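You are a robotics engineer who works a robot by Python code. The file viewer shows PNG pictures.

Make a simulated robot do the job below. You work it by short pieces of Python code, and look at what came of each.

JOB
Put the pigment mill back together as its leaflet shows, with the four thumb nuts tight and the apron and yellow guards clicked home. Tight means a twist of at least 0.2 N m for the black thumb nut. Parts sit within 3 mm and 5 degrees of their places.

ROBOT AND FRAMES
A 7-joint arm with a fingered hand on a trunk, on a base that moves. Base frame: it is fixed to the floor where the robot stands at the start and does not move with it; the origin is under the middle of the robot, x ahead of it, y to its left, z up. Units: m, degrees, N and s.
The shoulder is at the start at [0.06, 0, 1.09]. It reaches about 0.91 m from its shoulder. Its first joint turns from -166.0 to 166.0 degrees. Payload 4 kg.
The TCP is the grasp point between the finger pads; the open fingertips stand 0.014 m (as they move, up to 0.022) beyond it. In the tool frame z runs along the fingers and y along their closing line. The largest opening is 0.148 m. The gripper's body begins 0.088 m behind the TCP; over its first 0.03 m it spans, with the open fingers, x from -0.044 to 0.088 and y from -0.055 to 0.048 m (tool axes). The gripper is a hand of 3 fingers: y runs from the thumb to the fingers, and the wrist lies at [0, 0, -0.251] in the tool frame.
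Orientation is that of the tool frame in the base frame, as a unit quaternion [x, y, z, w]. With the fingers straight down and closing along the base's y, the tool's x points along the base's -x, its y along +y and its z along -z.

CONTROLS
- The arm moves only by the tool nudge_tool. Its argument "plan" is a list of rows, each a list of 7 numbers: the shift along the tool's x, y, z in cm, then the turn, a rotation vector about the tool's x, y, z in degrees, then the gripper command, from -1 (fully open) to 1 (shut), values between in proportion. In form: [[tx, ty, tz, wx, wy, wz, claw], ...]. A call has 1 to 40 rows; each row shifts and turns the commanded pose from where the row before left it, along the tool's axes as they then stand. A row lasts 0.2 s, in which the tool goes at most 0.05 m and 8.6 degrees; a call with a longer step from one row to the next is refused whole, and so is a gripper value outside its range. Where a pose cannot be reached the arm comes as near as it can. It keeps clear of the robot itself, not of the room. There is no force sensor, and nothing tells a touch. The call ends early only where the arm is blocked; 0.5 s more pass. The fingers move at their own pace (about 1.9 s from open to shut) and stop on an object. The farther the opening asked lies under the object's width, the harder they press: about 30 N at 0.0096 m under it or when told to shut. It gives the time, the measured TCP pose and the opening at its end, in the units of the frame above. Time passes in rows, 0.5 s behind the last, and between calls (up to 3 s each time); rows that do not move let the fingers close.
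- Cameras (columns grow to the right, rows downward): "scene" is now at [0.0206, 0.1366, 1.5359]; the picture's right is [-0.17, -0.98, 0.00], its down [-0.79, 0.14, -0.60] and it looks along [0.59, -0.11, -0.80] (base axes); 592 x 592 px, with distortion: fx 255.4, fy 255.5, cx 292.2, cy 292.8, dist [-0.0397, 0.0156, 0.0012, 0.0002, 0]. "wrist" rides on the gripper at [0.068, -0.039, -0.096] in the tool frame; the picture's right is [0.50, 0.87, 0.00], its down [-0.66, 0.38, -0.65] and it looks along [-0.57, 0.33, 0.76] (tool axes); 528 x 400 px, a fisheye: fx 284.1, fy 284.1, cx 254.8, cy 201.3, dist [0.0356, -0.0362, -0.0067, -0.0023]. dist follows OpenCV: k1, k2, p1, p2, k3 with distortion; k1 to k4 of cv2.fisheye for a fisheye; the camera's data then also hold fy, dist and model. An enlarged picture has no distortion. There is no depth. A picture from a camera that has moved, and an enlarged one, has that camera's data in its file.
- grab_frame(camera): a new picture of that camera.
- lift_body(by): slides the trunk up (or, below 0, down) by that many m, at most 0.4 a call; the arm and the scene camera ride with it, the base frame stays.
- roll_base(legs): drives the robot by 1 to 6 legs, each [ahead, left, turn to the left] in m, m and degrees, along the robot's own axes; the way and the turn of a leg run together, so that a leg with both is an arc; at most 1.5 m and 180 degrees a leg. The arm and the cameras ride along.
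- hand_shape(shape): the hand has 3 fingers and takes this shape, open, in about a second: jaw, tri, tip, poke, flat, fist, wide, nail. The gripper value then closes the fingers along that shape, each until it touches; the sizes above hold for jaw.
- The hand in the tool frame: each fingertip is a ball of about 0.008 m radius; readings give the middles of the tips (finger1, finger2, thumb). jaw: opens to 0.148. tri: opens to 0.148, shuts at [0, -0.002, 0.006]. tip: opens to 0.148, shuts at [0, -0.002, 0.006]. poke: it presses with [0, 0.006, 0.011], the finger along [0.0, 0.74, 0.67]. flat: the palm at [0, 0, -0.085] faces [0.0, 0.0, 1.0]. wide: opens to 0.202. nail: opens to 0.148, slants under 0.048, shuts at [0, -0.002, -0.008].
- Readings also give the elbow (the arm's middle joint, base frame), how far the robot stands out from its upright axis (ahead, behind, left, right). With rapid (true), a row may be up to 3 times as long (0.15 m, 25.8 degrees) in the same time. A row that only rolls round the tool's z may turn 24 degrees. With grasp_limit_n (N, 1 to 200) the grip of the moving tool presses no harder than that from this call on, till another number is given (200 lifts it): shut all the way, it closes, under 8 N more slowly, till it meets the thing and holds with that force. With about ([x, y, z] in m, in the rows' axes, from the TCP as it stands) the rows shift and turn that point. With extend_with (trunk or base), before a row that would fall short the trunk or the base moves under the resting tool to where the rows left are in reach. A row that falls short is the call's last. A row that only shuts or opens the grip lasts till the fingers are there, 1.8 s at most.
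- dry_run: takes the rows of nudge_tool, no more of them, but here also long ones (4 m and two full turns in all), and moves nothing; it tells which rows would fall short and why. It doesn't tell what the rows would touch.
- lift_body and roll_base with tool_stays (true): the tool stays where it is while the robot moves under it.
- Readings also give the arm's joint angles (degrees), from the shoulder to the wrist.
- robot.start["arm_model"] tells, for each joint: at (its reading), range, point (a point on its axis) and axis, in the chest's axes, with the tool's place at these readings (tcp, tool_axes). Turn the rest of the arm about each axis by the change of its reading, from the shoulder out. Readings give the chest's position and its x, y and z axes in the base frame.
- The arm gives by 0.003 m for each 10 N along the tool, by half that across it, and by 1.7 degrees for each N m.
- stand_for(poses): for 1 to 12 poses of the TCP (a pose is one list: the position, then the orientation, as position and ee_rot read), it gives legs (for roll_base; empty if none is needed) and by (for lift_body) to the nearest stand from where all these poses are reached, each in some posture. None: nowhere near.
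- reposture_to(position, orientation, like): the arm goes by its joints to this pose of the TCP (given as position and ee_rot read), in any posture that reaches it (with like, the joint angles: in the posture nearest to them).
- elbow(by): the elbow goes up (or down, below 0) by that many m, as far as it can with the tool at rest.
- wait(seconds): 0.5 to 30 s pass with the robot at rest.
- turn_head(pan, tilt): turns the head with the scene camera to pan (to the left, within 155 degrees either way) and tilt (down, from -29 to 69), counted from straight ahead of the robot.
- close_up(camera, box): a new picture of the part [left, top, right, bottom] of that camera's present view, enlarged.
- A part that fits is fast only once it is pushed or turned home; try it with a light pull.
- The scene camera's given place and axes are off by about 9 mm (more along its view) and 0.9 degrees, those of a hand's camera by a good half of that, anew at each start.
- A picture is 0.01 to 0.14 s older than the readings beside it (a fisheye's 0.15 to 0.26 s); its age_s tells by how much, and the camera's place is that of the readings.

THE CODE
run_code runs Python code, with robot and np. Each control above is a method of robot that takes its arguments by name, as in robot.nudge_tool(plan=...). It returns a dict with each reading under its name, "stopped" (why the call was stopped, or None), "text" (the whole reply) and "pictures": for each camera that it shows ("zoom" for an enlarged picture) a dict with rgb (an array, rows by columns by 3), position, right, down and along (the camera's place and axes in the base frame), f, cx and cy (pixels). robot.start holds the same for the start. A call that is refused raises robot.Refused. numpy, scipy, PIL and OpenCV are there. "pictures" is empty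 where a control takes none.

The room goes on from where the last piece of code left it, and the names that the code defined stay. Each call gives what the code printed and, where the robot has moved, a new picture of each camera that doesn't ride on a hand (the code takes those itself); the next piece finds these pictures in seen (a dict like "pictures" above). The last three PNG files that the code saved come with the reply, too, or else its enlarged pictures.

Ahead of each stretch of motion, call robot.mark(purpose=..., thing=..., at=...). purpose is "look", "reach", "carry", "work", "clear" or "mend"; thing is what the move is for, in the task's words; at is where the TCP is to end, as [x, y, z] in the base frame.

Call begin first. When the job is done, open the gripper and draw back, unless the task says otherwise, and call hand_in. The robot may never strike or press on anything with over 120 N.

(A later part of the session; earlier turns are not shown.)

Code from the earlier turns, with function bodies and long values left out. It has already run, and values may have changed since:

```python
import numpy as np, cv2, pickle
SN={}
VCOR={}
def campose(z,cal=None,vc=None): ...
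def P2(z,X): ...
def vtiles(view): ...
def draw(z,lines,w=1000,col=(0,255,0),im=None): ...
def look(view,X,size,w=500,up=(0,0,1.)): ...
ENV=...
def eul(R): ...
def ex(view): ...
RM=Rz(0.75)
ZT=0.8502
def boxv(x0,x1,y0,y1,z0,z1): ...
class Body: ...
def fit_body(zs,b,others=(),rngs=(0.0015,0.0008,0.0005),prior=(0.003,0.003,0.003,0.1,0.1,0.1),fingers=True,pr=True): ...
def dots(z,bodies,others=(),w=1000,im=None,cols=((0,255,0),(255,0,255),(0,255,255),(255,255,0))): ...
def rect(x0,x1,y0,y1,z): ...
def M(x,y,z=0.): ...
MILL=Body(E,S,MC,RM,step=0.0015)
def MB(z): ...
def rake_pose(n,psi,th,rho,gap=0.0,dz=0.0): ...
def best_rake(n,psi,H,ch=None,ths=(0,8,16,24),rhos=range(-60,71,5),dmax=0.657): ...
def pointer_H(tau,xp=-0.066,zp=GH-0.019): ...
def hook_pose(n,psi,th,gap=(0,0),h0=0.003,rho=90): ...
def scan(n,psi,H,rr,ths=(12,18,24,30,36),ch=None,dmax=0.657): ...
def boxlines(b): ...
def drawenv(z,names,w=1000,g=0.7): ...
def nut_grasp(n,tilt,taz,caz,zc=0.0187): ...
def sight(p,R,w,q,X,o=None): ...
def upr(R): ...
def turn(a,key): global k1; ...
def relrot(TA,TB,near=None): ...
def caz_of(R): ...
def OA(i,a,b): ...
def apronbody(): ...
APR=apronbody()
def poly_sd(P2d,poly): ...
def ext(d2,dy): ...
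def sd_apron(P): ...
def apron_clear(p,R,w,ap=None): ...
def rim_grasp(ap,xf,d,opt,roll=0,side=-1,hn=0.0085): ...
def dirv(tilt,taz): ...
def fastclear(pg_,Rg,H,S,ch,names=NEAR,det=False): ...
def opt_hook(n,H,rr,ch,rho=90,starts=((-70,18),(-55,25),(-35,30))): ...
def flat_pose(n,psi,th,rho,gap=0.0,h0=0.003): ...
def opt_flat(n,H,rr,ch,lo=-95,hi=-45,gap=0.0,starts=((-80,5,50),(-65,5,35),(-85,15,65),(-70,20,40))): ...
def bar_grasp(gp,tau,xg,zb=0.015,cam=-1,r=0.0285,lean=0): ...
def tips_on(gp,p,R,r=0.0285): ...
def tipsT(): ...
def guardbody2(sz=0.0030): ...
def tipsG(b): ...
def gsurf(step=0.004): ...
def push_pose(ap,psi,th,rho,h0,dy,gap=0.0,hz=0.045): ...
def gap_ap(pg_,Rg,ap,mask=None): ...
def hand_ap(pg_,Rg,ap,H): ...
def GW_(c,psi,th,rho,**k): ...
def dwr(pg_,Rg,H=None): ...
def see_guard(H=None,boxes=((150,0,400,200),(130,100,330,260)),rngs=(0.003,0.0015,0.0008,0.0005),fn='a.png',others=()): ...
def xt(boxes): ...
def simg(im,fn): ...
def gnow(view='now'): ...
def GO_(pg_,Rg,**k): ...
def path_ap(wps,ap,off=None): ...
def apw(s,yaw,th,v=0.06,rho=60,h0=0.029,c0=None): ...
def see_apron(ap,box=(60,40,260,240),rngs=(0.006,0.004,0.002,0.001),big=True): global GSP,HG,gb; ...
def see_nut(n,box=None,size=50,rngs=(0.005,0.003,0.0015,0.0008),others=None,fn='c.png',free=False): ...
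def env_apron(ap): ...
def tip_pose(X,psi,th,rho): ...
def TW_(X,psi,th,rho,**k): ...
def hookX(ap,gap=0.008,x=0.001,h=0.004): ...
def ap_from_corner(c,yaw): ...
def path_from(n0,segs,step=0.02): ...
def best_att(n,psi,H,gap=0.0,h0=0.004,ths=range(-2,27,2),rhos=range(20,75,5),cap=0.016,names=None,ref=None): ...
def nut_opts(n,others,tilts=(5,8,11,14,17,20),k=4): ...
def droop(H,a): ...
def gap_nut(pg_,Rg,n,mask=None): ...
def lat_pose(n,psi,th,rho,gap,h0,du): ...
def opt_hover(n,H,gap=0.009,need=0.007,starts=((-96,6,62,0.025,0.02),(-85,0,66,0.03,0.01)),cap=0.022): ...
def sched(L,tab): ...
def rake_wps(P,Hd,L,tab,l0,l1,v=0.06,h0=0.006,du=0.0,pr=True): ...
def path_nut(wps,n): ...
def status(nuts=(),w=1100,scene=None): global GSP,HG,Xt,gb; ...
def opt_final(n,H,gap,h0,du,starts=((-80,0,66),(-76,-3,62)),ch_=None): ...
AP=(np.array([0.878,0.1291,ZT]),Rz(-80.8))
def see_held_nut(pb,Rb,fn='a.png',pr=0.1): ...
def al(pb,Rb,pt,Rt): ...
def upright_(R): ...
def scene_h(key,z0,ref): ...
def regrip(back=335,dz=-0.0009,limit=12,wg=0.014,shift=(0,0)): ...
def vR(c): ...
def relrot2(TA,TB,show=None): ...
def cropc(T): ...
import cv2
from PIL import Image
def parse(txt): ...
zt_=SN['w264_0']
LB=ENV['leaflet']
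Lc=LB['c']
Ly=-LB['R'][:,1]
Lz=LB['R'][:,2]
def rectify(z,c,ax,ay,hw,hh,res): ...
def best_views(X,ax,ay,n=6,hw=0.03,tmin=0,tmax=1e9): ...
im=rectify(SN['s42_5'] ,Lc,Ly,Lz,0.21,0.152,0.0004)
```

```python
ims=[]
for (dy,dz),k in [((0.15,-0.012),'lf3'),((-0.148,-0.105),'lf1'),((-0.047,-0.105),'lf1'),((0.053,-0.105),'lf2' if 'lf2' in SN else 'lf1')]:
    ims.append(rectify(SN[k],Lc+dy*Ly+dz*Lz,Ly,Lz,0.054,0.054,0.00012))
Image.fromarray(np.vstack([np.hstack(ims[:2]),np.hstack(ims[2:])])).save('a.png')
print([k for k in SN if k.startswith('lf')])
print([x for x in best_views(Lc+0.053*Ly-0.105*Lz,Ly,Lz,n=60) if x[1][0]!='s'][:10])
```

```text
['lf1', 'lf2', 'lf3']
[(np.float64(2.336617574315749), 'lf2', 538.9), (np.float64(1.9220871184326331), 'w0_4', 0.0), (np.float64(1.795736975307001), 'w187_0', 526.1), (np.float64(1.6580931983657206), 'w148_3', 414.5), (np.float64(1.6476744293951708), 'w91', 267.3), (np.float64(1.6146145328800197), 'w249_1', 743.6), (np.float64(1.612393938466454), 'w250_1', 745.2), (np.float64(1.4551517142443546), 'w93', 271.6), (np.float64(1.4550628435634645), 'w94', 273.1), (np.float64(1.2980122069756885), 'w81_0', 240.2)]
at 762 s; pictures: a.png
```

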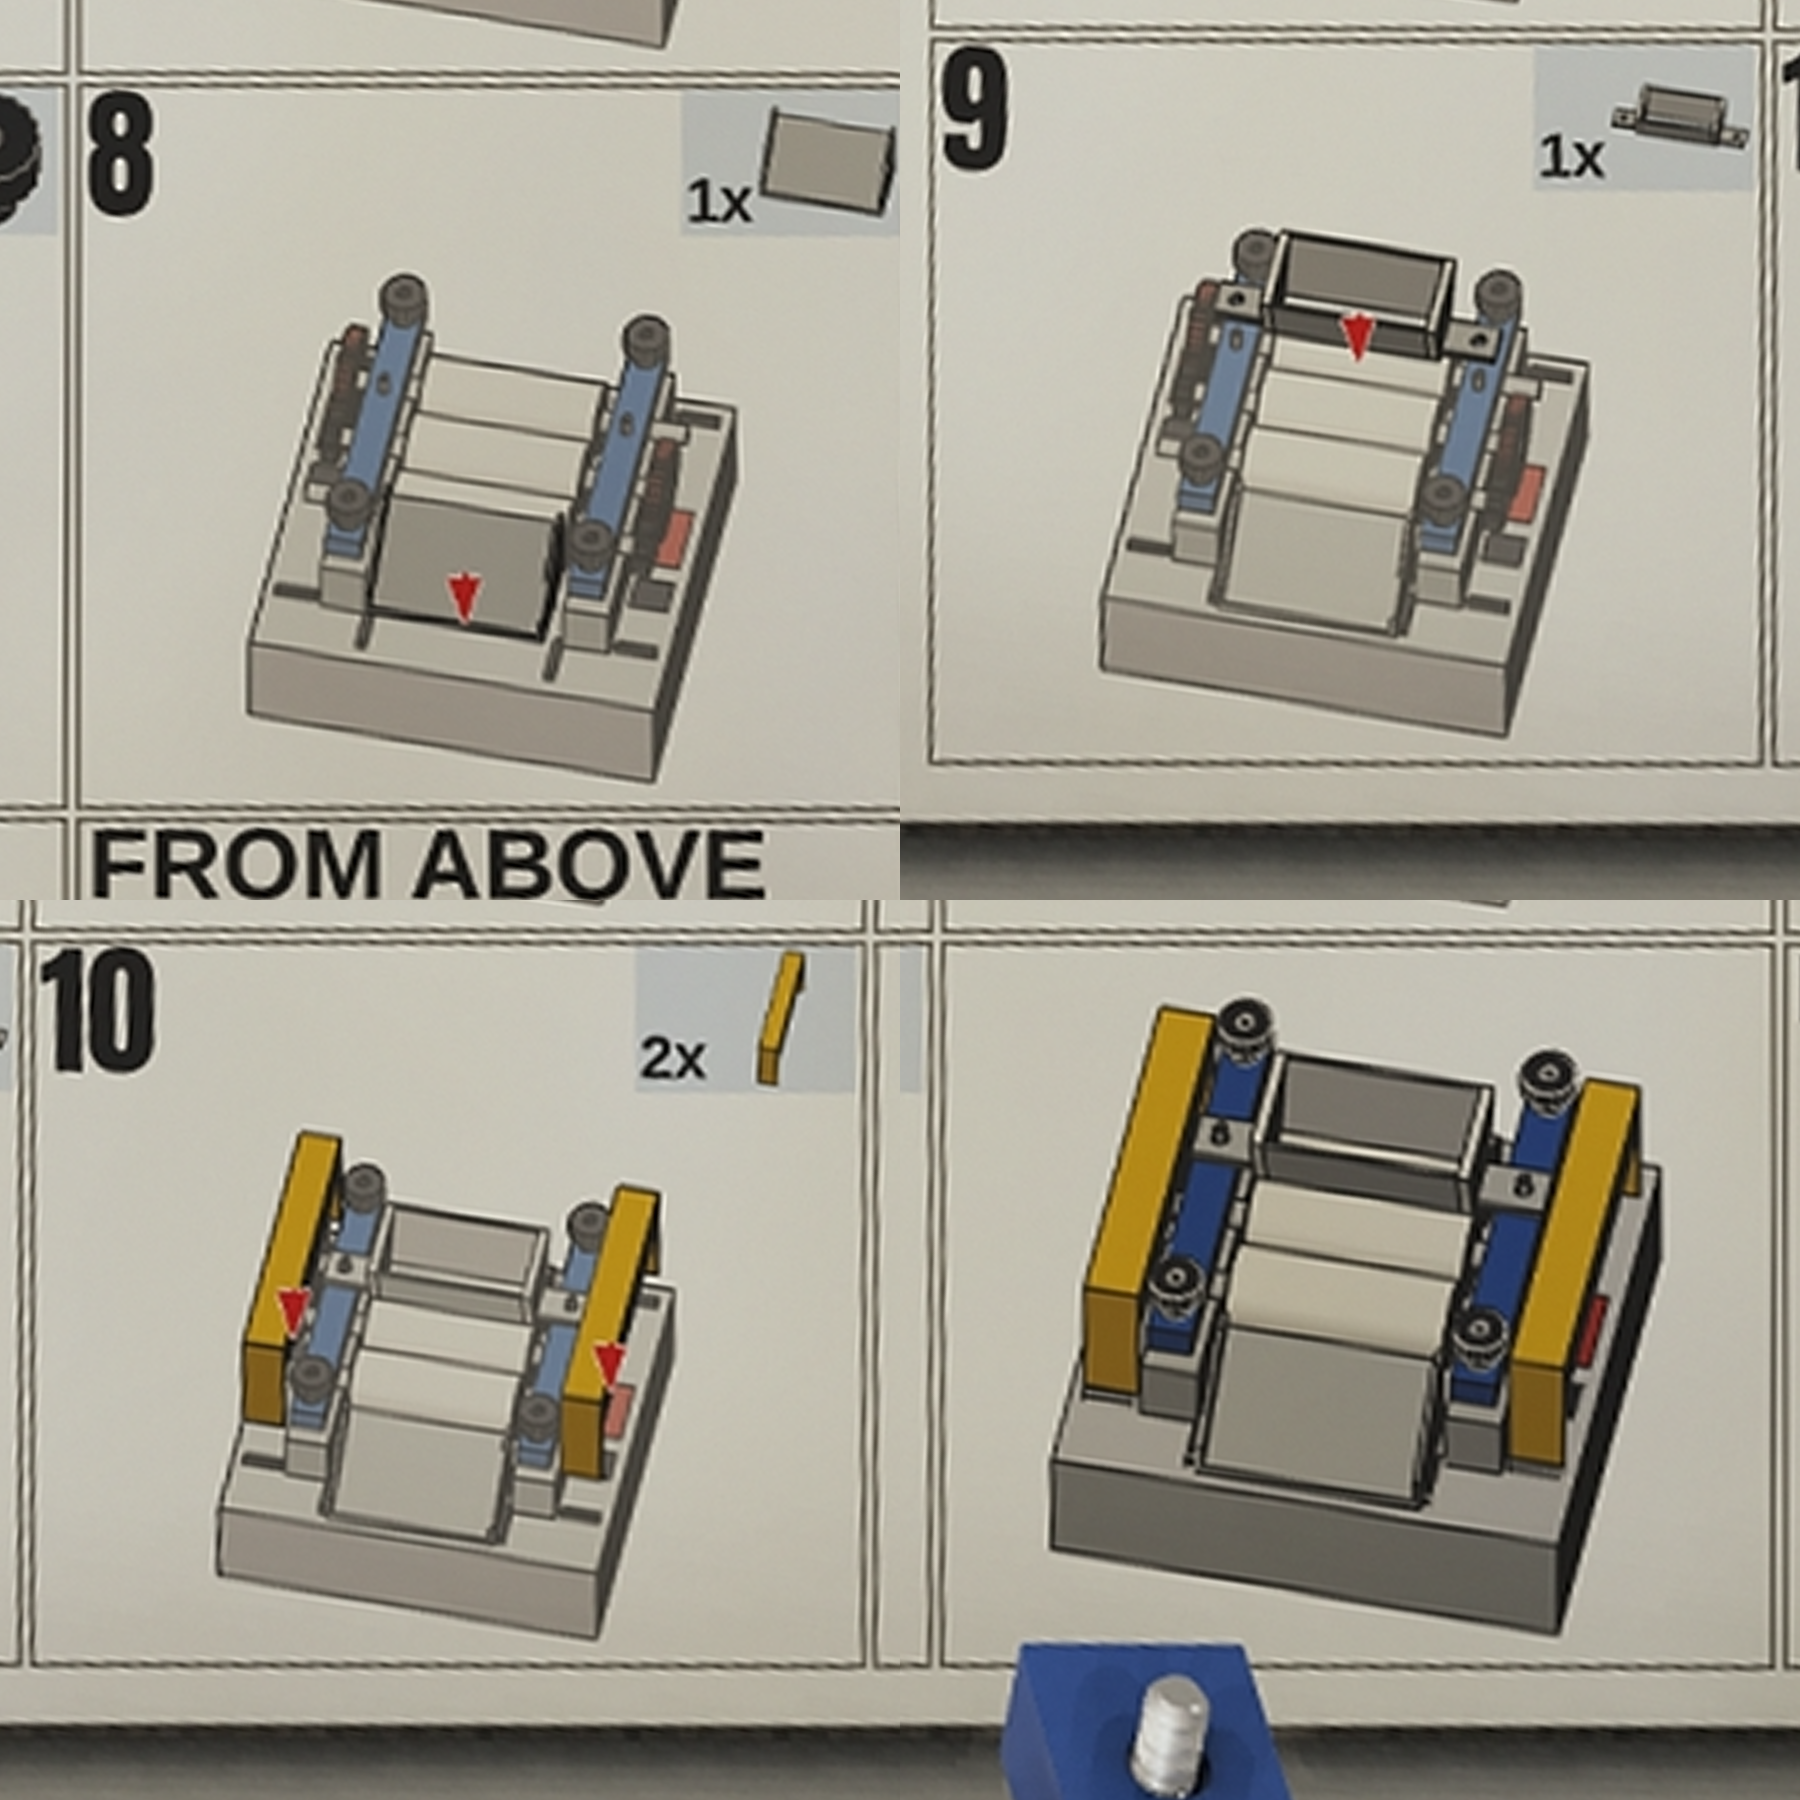

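```python
X=Lc+0.153*Ly-0.105*Lz
bv=best_views(X,Ly,Lz,n=12,hw=0.035); print(bv)
ks_=[b[1] for b in bv if b[1][0]!='s'][:2]+[b[1] for b in bv if b[1][0]=='s'][:2]
ims=[rectify(SN[k],X,Ly,Lz,0.054,0.054,0.00012) for k in ks_]
while len(ims)<4: ims.append(np.zeros_like(ims[0]))
print(ks_)
Image.fromarray(np.vstack([np.hstack(ims[:2]),np.hstack(ims[2:])])).save('a.png')
```

```text
[(np.float64(2.572625640551532), 's8_1', 45.3), (np.float64(2.29050732800344), 'w1_11', 5.5), (np.float64(2.247237480781036), 'lf2', 538.9), (np.float64(2.013233045727279), 'w0_4', 0.0), (np.float64(1.5744064067439876), 's4_4', 13.1), (np.float64(1.5677408419397976), 's4_7', 13.1), (np.float64(1.5626507302967159), 'w182_1', 520.3), (np.float64(1.5597421641747733), 's4_3', 13.1), (np.float64(1.5588211732734139), 'w181_1', 518.6), (np.float64(1.5573259956848784), 's2_4', 8.0), (np.float64(1.5551715928976486), 's3_4', 8.5), (np.float64(1.5533700448068115), 's2_7', 8.0)]
['w1_11', 'lf2', 's8_1', 's4_4']
at 762 s; pictures: a.png
```

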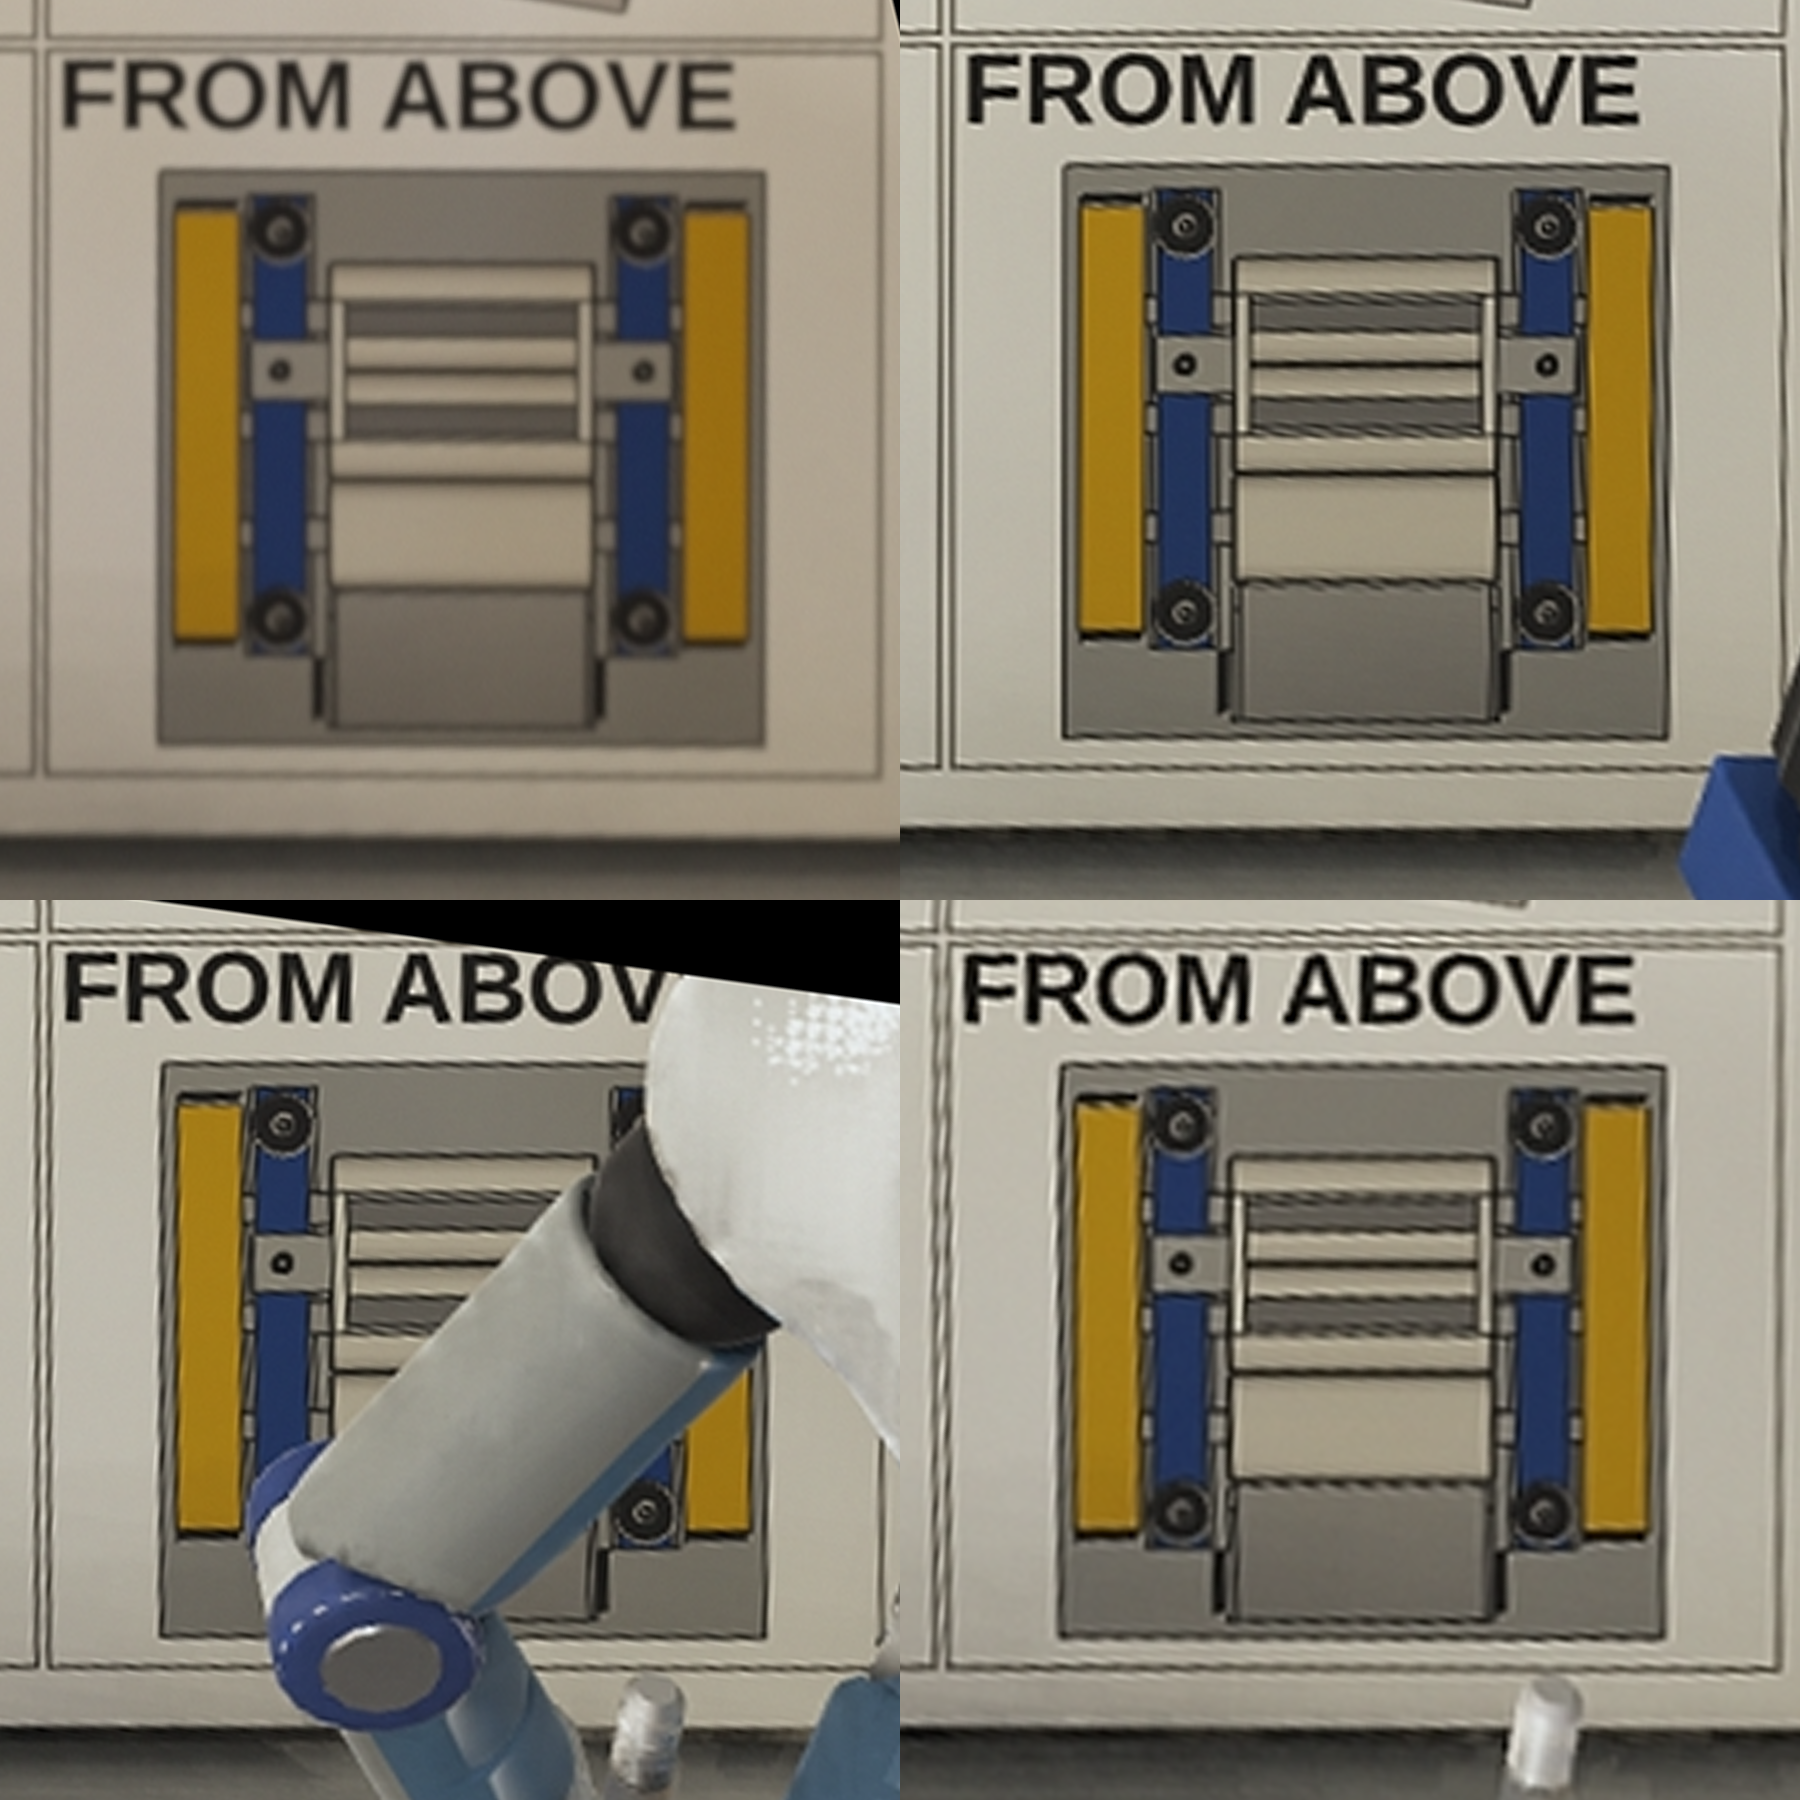

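```python
Mx=RM[:,0]; My=RM[:,1]
def bestw(X,n=8,hw=0.015,tmin=400):
    return [b for b in best_views(X,Mx,My,n=300,hw=hw,tmin=tmin) if b[1][0] in 'wx'][:n]
for nm,X in [('Lshort',M(-0.108,0.058,-0.0365)),('Rshort',M(-0.108,-0.058,-0.0365)),('cross',M(-0.066,0.0,-0.0365)),('gLF',M(-0.09,0.105,-0.0365)),('gLR',M(0.09,0.105,-0.0365)),('gRF',M(-0.09,-0.105,-0.0365)),('gRR',M(0.09,-0.105,-0.0365))]:
    print(nm,[(round(float(b[0]),1),b[1],b[2]) for b in bestw(X,n=10,tmin=0)])
```

```text
Lshort [(5.4, 'w237_0', 728.9), (5.3, 'w240_0', 732.0), (5.2, 'w258_0', 754.2), (5.2, 'w253_0', 750.2), (5.2, 'w256_0', 751.7), (5.2, 'w261_0', 757.9), (5.2, 'w257_0', 753.0), (5.2, 'w238_0', 730.0), (5.2, 'w239_0', 730.9), (2.9, 'w1_9', 5.5)]
Rshort [(5.2, 'w171_0', 499.9), (5.1, 'w175_0', 506.8), (5.1, 'w170_0', 498.6), (3.1, 'w1_14', 5.5), (2.4, 'w17_0', 71.7), (2.4, 'w16_0', 70.3), (2.4, 'w18_0', 73.4), (2.4, 'w15_0', 68.5), (2.4, 'w19_0', 76.8), (2.2, 'w156_2', 443.9)]
cross [(4.0, 'w252_0', 748.9), (4.0, 'w236_0', 728.0), (4.0, 'w167_0', 493.5), (3.9, 'w160_0', 461.5), (3.9, 'w163_0', 471.5), (3.9, 'w165_0', 482.7), (3.9, 'w159_0', 453.8), (3.9, 'w166_0', 486.3), (3.9, 'w164_0', 475.2), (3.9, 'w161_0', 464.9)]
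gLF [(5.1, 'w233_0', 723.9), (4.7, 'w231_1', 674.9), (3.2, 'w1_8', 5.5), (3.0, 'w1_9', 5.5), (2.4, 'w1_3', 5.5), (2.1, 'w1_4', 5.5), (1.7, 'w3_4', 8.5), (1.7, 'w2_4', 8.0), (1.6, 'w0_7', 0.0), (1.6, 'w1_b', 5.5)]
gLR [(5.7, 'w98_5', 284.5), (5.5, 'w97_5', 282.0), (5.1, 'w96_5', 279.9), (3.7, 'w78_5', 237.2), (3.2, 'w1_7', 5.5), (2.6, 'w61_0', 193.9), (2.3, 'w255_1', 751.7), (2.3, 'w254_1', 750.2), (2.2, 'w3_3', 8.5), (2.2, 'w2_3', 8.0)]
gRF [(5.2, 'w168_0', 495.7), (3.2, 'w1_13', 5.5), (3.0, 'w156_3', 443.9), (3.0, 'w1_14', 5.5), (2.9, 'w153_3', 441.9), (2.7, 'w156_2', 443.9), (2.6, 'w18_0', 73.4), (2.6, 'w153_2', 441.9), (2.5, 'w17_0', 71.7), (2.5, 'w19_0', 76.8)]
gRR [(6.3, 'w120_11', 340.8), (5.8, 'w120_5', 340.8), (5.5, 'w119_5', 338.0), (5.3, 'w118_5', 336.3), (5.2, 'w136_0', 392.7), (5.2, 'w179_0', 516.7), (5.0, 'w117_5', 335.0), (4.8, 'w137_1', 392.7), (4.0, 'w78_6', 237.2), (3.2, 'w1_12', 5.5)]
at 762 s; pictures: none, as the robot has not moved
```

```python
def plan_view(z,c,hw,hh,res,zoff=0.0,gridmm=10,gain=0.6):
    # right = -mill y, up = +mill x
    im=rectify(z,M(c[0],c[1],c[2]),-My,Mx,hw,hh,res)
    im=(255*(im/255.)**gain).astype(np.uint8).copy()
    H,Wd=im.shape[:2]
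    g=gridmm/1000
    for x in np.arange(np.ceil((c[0]-hh)/g)*g,c[0]+hh,g):
        r=int(round((c[0]+hh-x)/res)); cv2.line(im,(0,r),(14,r),(255,255,0),1); cv2.putText(im,'%d'%round(x*1000),(16,r+4),0,0.4,(255,255,0),1)
        for y in np.arange(np.ceil((c[1]-hw)/g)*g,c[1]+hw,g):
            cc=int(round((c[1]+hw-y)/res)); cv2.drawMarker(im,(cc,r),(0,255,0),cv2.MARKER_CROSS,7,1)
    for y in np.arange(np.ceil((c[1]-hw)/g)*g,c[1]+hw,g):
        cc=int(round((c[1]+hw-y)/res)); cv2.putText(im,'%d'%round(y*1000),(cc-12,H-6),0,0.4,(255,255,0),1)
    cv2.putText(im,z['name'],(Wd-110,16),0,0.5,(255,0,255),1)
    return im
ims=[plan_view(SN[k],(-0.09,0.0,-0.0365),0.09,0.05,0.0002) for k in ['w156_2','w156_3','w153_2','w17_0','w1_9','w1_14']]
Image.fromarray(np.vstack([np.hstack(ims[0:2]),np.hstack(ims[2:4]),np.hstack(ims[4:6])])).save('a.png')
```

```text
at 762 s; pictures: a.png
```

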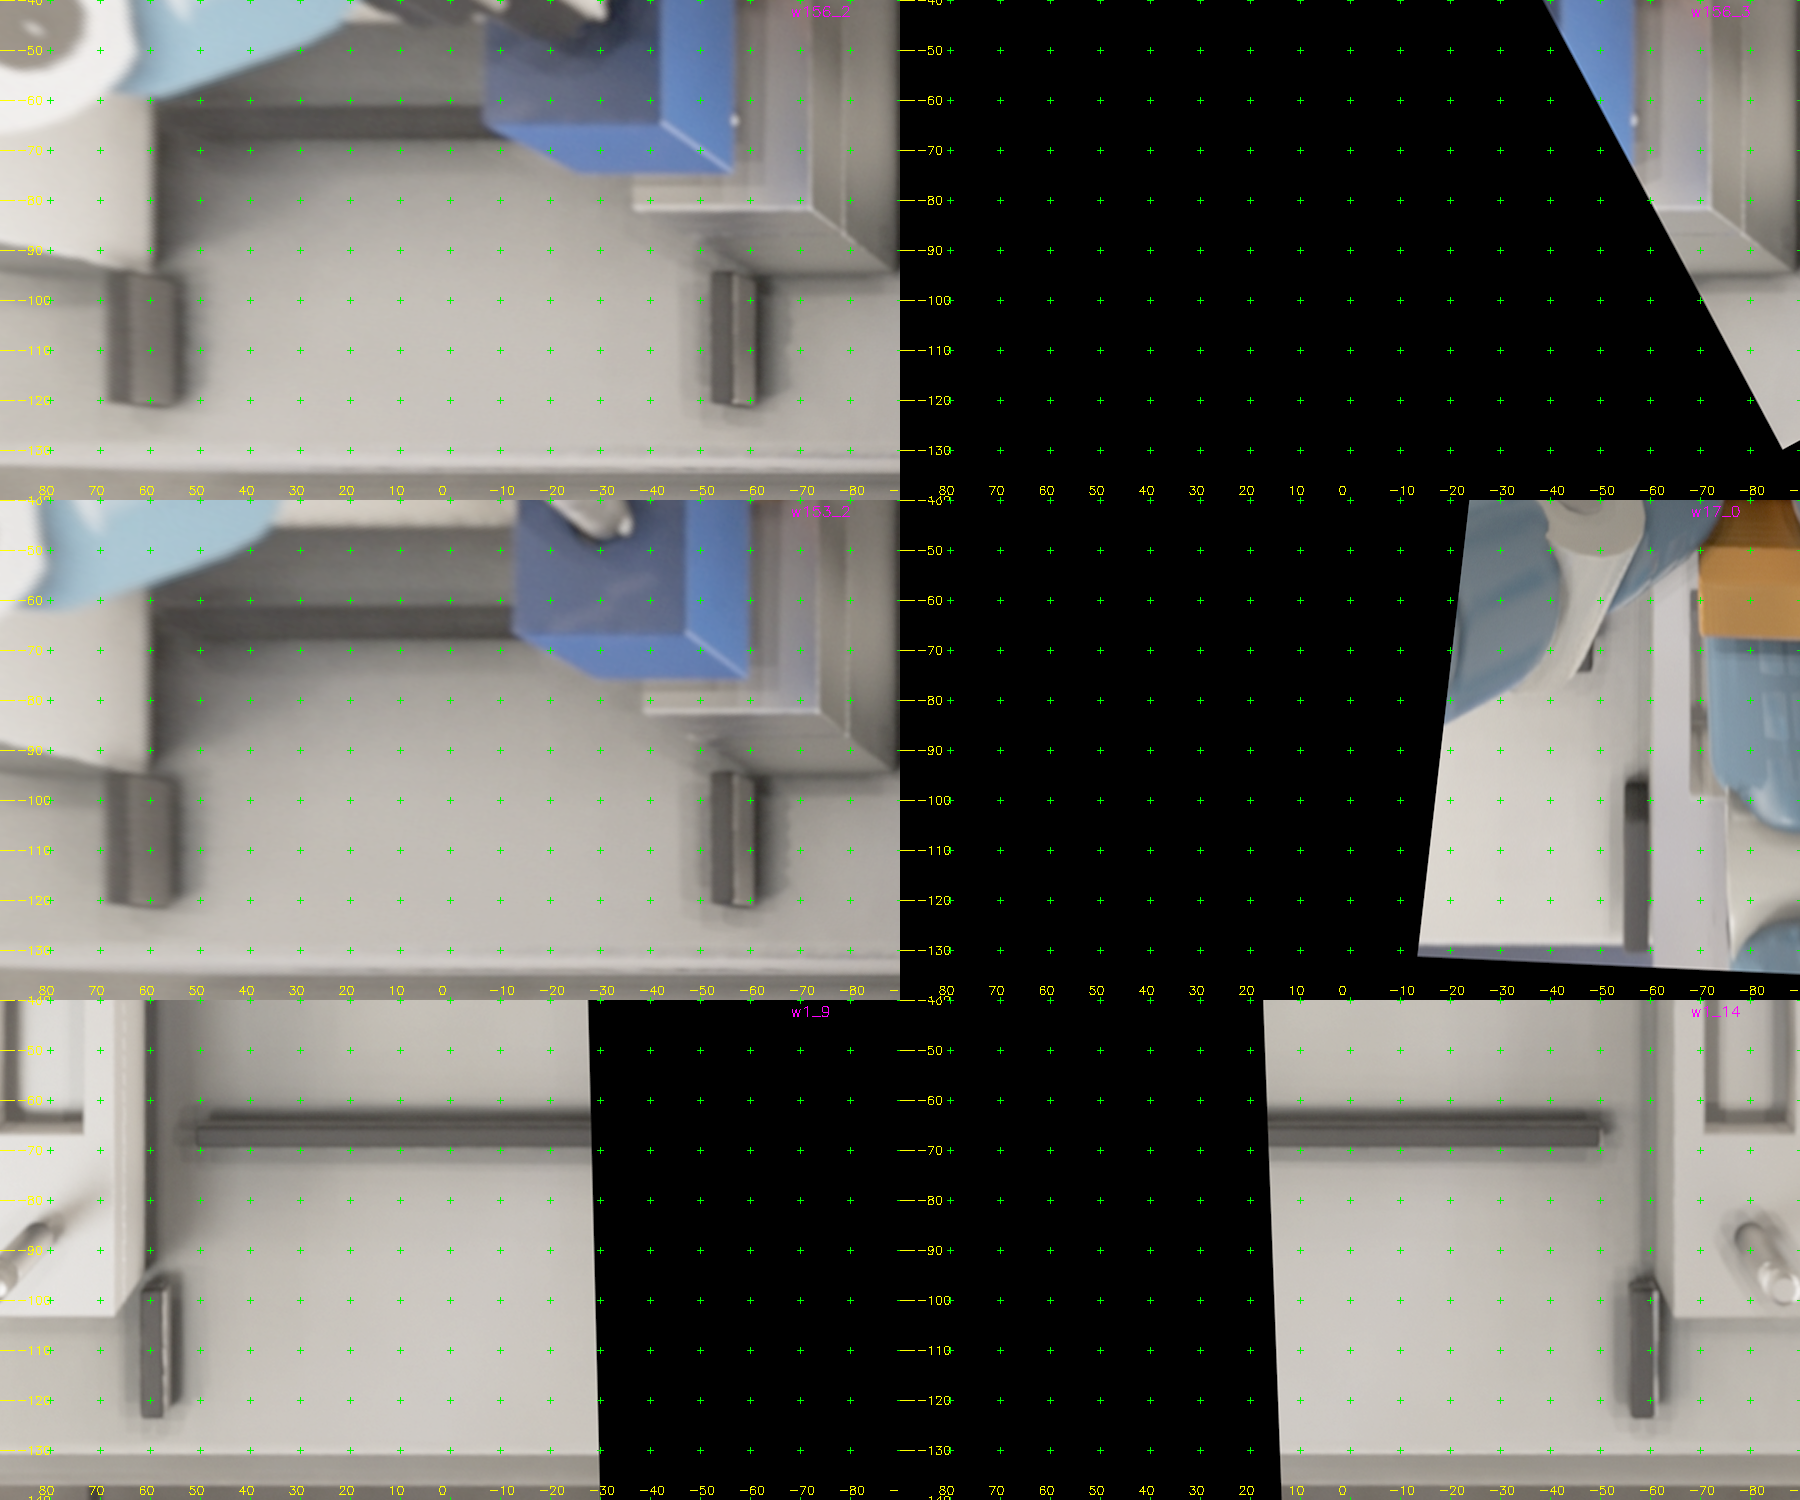

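```python
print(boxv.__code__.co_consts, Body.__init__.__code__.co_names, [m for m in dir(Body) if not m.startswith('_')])
bx_=boxv(0,1,0,1,0,1); print(np.shape(bx_), bx_)
print(np.shape(rect(0,1,0,1,0)))
print(type(MILL), [ (k,np.shape(v) if not isinstance(v,list) else len(v)) for k,v in vars(MILL).items()] if hasattr(MILL,'__dict__') else None)
print([ (k,np.shape(v) if not isinstance(v,list) else len(v)) for k,v in vars(APR).items()])
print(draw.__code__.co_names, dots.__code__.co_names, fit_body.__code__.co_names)
```

```text
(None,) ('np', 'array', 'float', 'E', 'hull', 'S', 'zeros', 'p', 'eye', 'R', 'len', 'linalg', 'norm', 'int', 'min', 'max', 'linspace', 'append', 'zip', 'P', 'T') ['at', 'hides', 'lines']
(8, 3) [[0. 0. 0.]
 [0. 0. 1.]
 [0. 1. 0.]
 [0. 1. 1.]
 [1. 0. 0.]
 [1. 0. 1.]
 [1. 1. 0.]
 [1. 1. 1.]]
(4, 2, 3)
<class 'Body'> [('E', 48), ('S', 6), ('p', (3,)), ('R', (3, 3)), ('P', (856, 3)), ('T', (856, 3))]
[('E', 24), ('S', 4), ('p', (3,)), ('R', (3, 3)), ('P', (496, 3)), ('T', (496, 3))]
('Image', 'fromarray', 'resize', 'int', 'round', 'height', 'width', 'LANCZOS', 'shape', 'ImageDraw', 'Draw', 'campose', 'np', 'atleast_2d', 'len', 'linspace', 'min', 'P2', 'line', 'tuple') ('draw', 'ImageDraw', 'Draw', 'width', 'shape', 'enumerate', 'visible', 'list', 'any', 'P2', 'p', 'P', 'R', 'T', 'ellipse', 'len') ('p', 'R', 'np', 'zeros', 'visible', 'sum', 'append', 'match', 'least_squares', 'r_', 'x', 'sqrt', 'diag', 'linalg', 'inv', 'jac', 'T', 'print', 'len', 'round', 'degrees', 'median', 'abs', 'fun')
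at 762 s; pictures: none, as the robot has not moved
```

```python
def boxedges(x0,x1,y0,y1,z0,z1):
    E=list(rect(x0,x1,y0,y1,z0))+list(rect(x0,x1,y0,y1,z1))
    for x in (x0,x1):
        for y in (y0,y1): E.append(np.array([[x,y,z0],[x,y,z1]]))
    return E
def toM(E): return [np.array([M(*q) for q in e]) for e in E]
def crop_overlay(z,X,half,lines,w=600,g=0.55,col=(0,255,0)):
    c=P2(z,X)[0]; pos=campose(z)[0]
    d=(X-pos)/np.linalg.norm(X-pos); a=np.cross(d,[0,0,1.]) if abs(d[2])<0.999 else np.array([1.,0,0]); a/=np.linalg.norm(a)
    s=np.linalg.norm(P2(z,X+0.001*a)[0]-c)*half*1000
    sc=w/(2*s)
    A=np.array([[sc,0,w/2-sc*c[0]],[0,sc,w/2-sc*c[1]]])
    im=cv2.warpAffine(z['rgb'],A,(w,w),flags=cv2.INTER_CUBIC)
    im=(255*(im/255.)**g).astype(np.uint8).copy()
    for e in lines:
        e=np.array(e); Q=np.concatenate([np.linspace(e[i],e[i+1],8) for i in range(len(e)-1)])
        px=P2(z,Q)@A[:,:2].T+A[:,2]
        if not np.all(np.isfinite(px)): continue
        cv2.polylines(im,[np.round(px*16).astype(np.int32)],False,col,1,cv2.LINE_AA,4)
    cv2.putText(im,z['name'],(5,16),0,0.5,(255,0,255),1)
    return im
def gridsave(ims,n,fn='a.png'):
    ims=list(ims)
    while len(ims)%n: ims.append(np.zeros_like(ims[0]))
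    Image.fromarray(np.vstack([np.hstack(ims[i:i+n]) for i in range(0,len(ims),n)])).save(fn)
ZD=-0.0365
SL=toM(boxedges(-0.121,-0.096,0.0555,0.0595,ZD,ZD+0.010)); SR=toM(boxedges(-0.121,-0.096,-0.0595,-0.0555,ZD,ZD+0.010))
XL=M(-0.108,0.0575,ZD+0.005); XR=M(-0.108,-0.0575,ZD+0.005)
ims=[crop_overlay(SN[k],XL,0.022,SL) for k in ['w1_9','w156_2','w153_2']]+[crop_overlay(SN[k],XR,0.022,SR) for k in ['w1_14','w156_2','w153_2','w17_0','w264_1','w171_0']]
gridsave(ims,3)
```

```text
at 762 s; pictures: a.png
```

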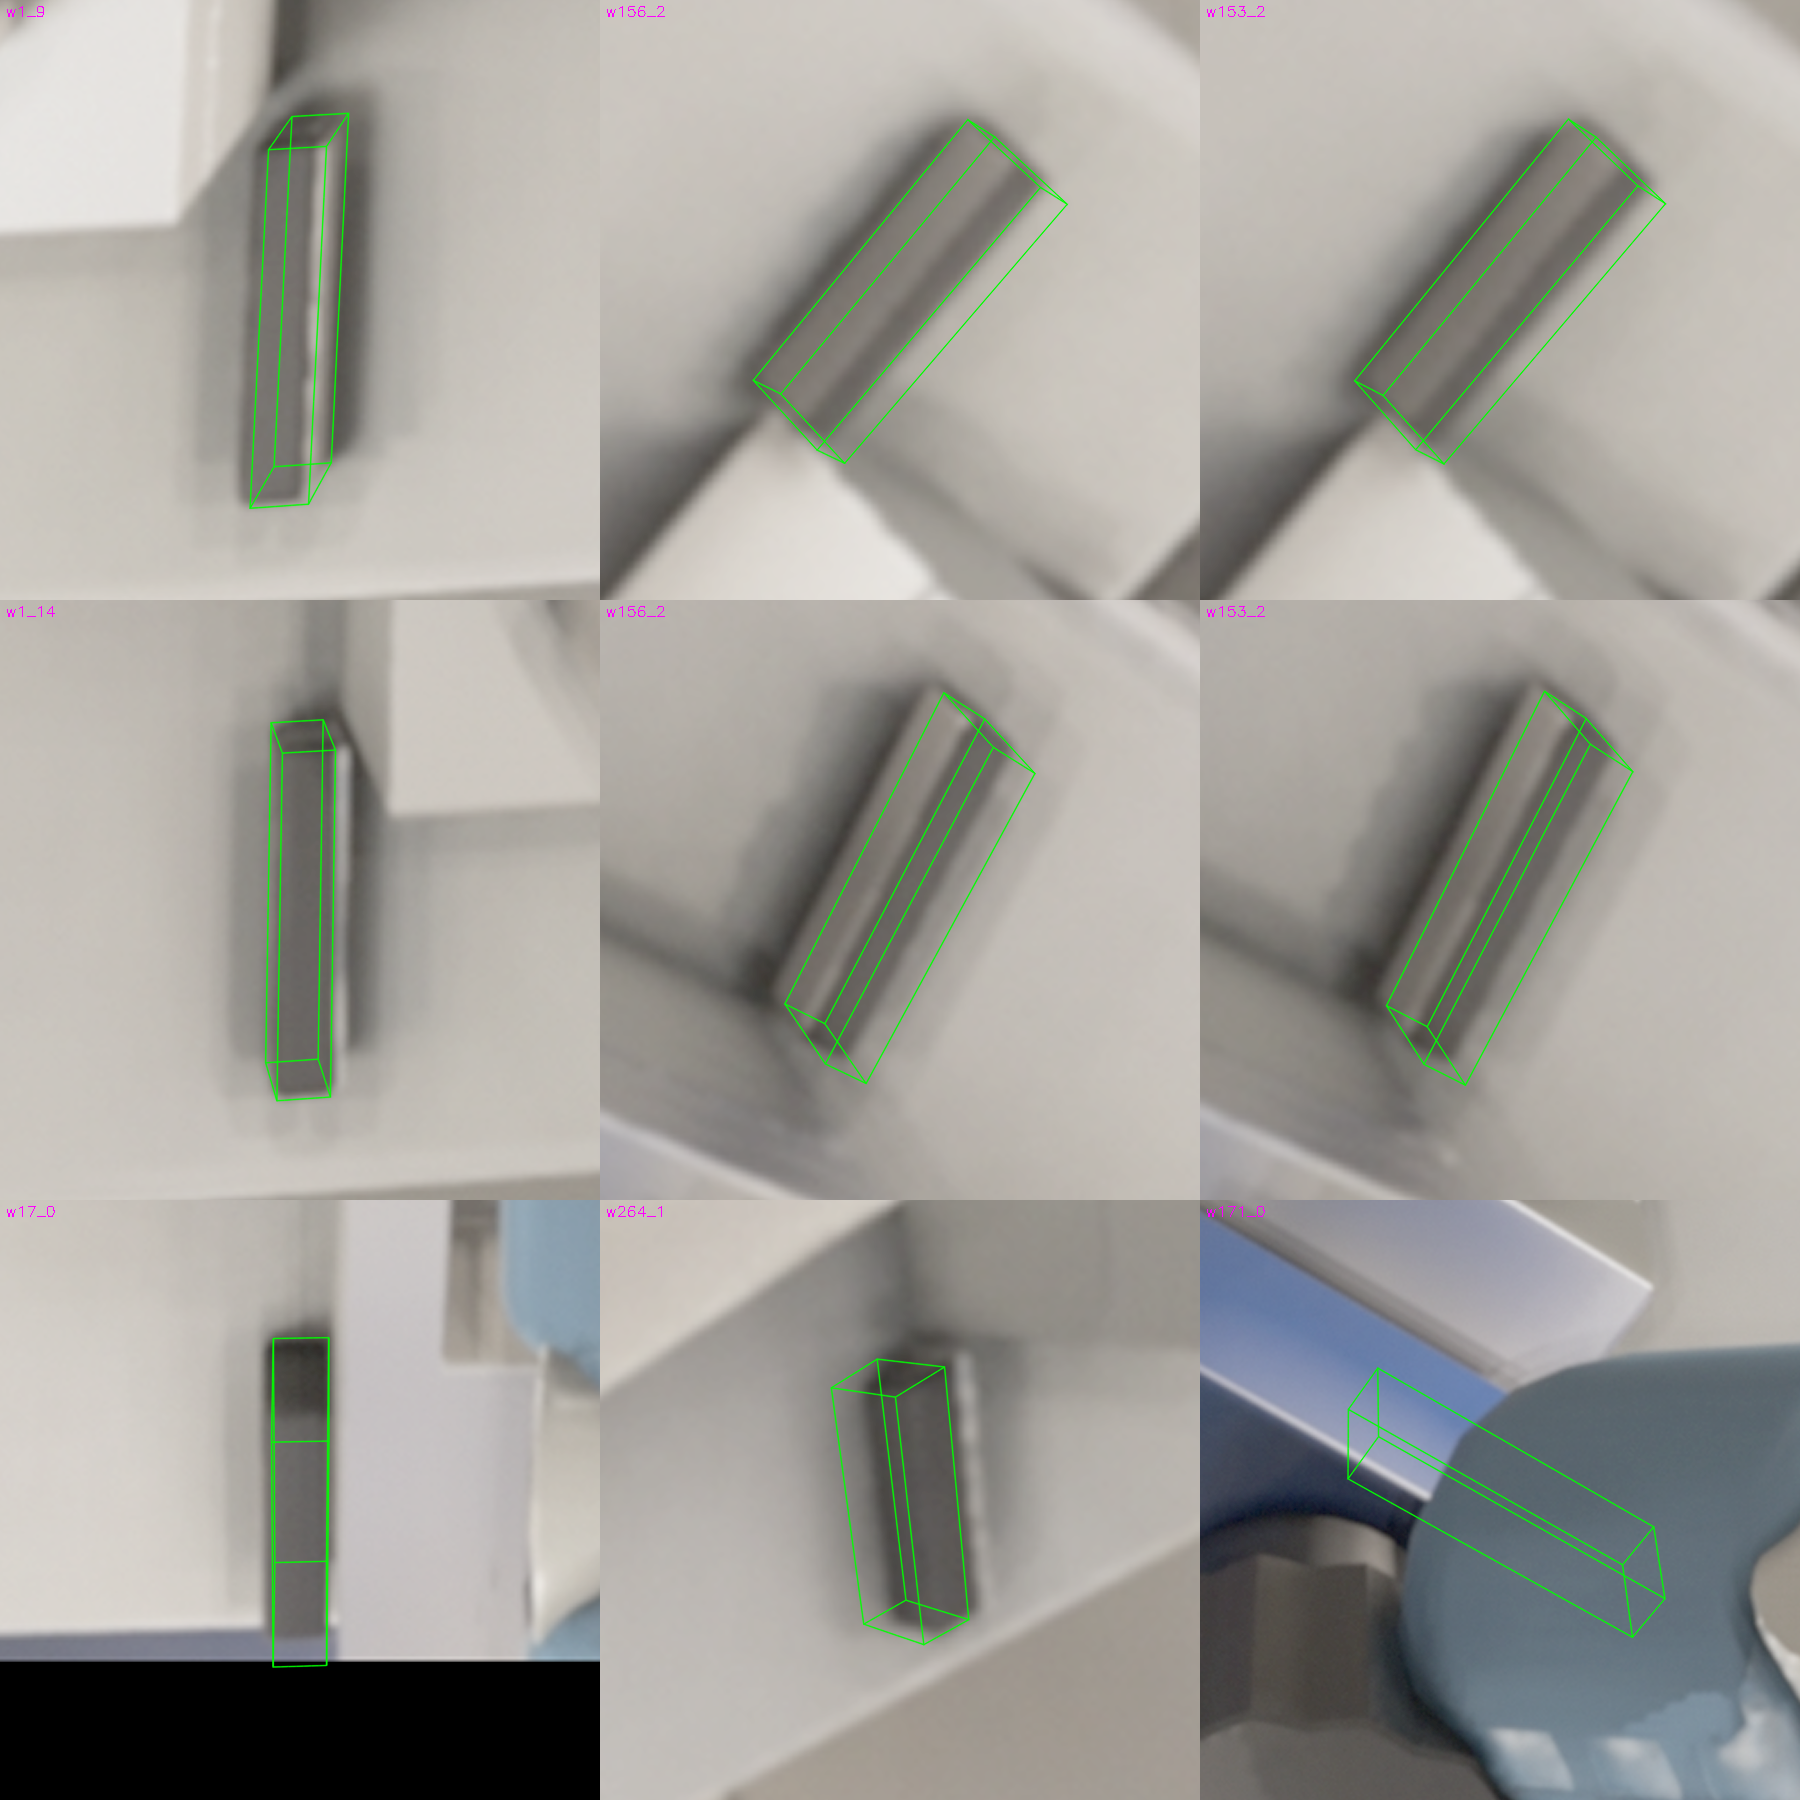

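```python
print(AP, APR.p, eul(APR.R))
Xa=np.array([0.878,0.1291,ZT+0.025])
bv=[b for b in best_views(Xa,np.array([1.,0,0]),np.array([0,1.,0]),n=300,hw=0.03,tmin=590)]
print([(round(float(b[0]),1),b[1],b[2]) for b in bv[:40]])
AL=APR.at(AP[0],AP[1]).lines() if True else None
print(len(AL))
```

```text
(array([0.878 , 0.1291, 0.8502]), array([[ 0.1599,  0.9871,  0.    ],
       [-0.9871,  0.1599, -0.    ],
       [-0.    ,  0.    ,  1.    ]])) [0. 0. 0.] [0. 0. 0.]
[(2.6, 's216_3', 598.7), (1.6, 's218_1', 606.1), (1.6, 's217_1', 602.4), (0.5, 'w244', 739.9), (0.5, 'w245', 740.8), (0.5, 'w225', 624.3), (0.5, 'w226', 624.3), (0.4, 'w222', 618.7), (0.4, 'w223', 619.9), (0.4, 'w224', 620.9), (0.4, 'w243', 738.7), (0.3, 'w235', 726.9), (0.3, 'w234', 725.9), (0.2, 'w218', 606.1), (0.2, 's217', 602.4), (0.2, 's215', 594.4), (0.2, 's214', 591.8), (0.2, 's216', 598.7), (0.2, 's218', 606.1), (0.2, 's230', 673.0), (0.2, 's222', 618.7), (0.2, 's224', 620.9), (0.2, 's231', 713.2), (0.2, 's225', 624.3), (0.2, 's226', 661.6), (0.2, 's223', 619.9)]
24
at 762 s; pictures: none, as the robot has not moved
```

```python
ims=[crop_overlay(SN[k],Xa,0.075,AL) for k in ['s216_3','s218_1','w249_0','w250_0','w244','w225']]
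gridsave(ims,3)
print([k for k,z in SN.items() if 585<z['st']['t']<612])
print([ (k,z['st']['t']) for k,z in SN.items() if k[0]=='x'][-30:])
for e in APR.E: print(np.round(e*1000,1).tolist())
```

```text
['w213', 'w213_0', 'w213_1', 's213', 's213_1', 'x123778036', 'w214', 'w214_0', 'w214_1', 's214', 's214_1', 'w215', 'w215_0', 'w215_1', 's215', 's215_1', 'w216', 'w216_0', 'w216_1', 's216', 's216_1', 'x704238411', 's216_2', 's216_3', 'w217', 'w217_0', 'w217_1', 's217', 's217_1', 'x528740837', 's217_2', 's217_3', 'w218', 'w218_0', 'w218_1', 's218', 's218_1', 'x361207078', 'x475995013']
[('x220017890', 551.7), ('x703948159', 551.7), ('x689085207', 554.8), ('x689953912', 557.1), ('x562274124', 557.1), ('x354000434', 559.4), ('x26835651', 563.2), ('x187506904', 563.2), ('x323433110', 566.2), ('x214392881', 569.1), ('x379071614', 571.4), ('x122363052', 585.0), ('x123778036', 587.9), ('x704238411', 598.7), ('x528740837', 602.4), ('x361207078', 608.8), ('x475995013', 608.8)]
[[-27.9, 54.2, 0.0], [27.9, 54.2, 0.0]]
[[27.9, 54.2, 0.0], [27.9, 54.2, 55.0]]
[[27.9, 54.2, 55.0], [18.4, 54.2, 55.0]]
[[18.4, 54.2, 55.0], [-27.9, 54.2, 19.0]]
[[-27.9, 54.2, 19.0], [-27.9, 54.2, 0.0]]
[[27.9, 51.2, 46.0], [27.9, 51.2, 55.0]]
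[[27.9, 51.2, 55.0], [18.4, 51.2, 55.0]]
[[18.4, 51.2, 55.0], [-27.9, 51.2, 19.0]]
[[-27.9, 51.2, 19.0], [-27.9, 51.2, 4.0]]
[[-27.9, 51.2, 4.0], [27.9, 51.2, 46.0]]
[[-27.9, -54.2, 0.0], [27.9, -54.2, 0.0]]
[[27.9, -54.2, 0.0], [27.9, -54.2, 55.0]]
[[27.9, -54.2, 55.0], [18.4, -54.2, 55.0]]
[[18.4, -54.2, 55.0], [-27.9, -54.2, 19.0]]
[[-27.9, -54.2, 19.0], [-27.9, -54.2, 0.0]]
[[27.9, -51.2, 46.0], [27.9, -51.2, 55.0]]
[[27.9, -51.2, 55.0], [18.4, -51.2, 55.0]]
[[18.4, -51.2, 55.0], [-27.9, -51.2, 19.0]]
[[-27.9, -51.2, 19.0], [-27.9, -51.2, 4.0]]
[[-27.9, -51.2, 4.0], [27.9, -51.2, 46.0]]
[[-27.9, -51.2, 4.0], [-27.9, 51.2, 4.0]]
[[27.9, -51.2, 46.0], [27.9, 51.2, 46.0]]
[[-27.9, -51.2, 0.0], [-27.9, 51.2, 0.0]]
[[27.9, -51.2, 0.0], [27.9, 51.2, 0.0]]
at 762 s; pictures: a.png
```

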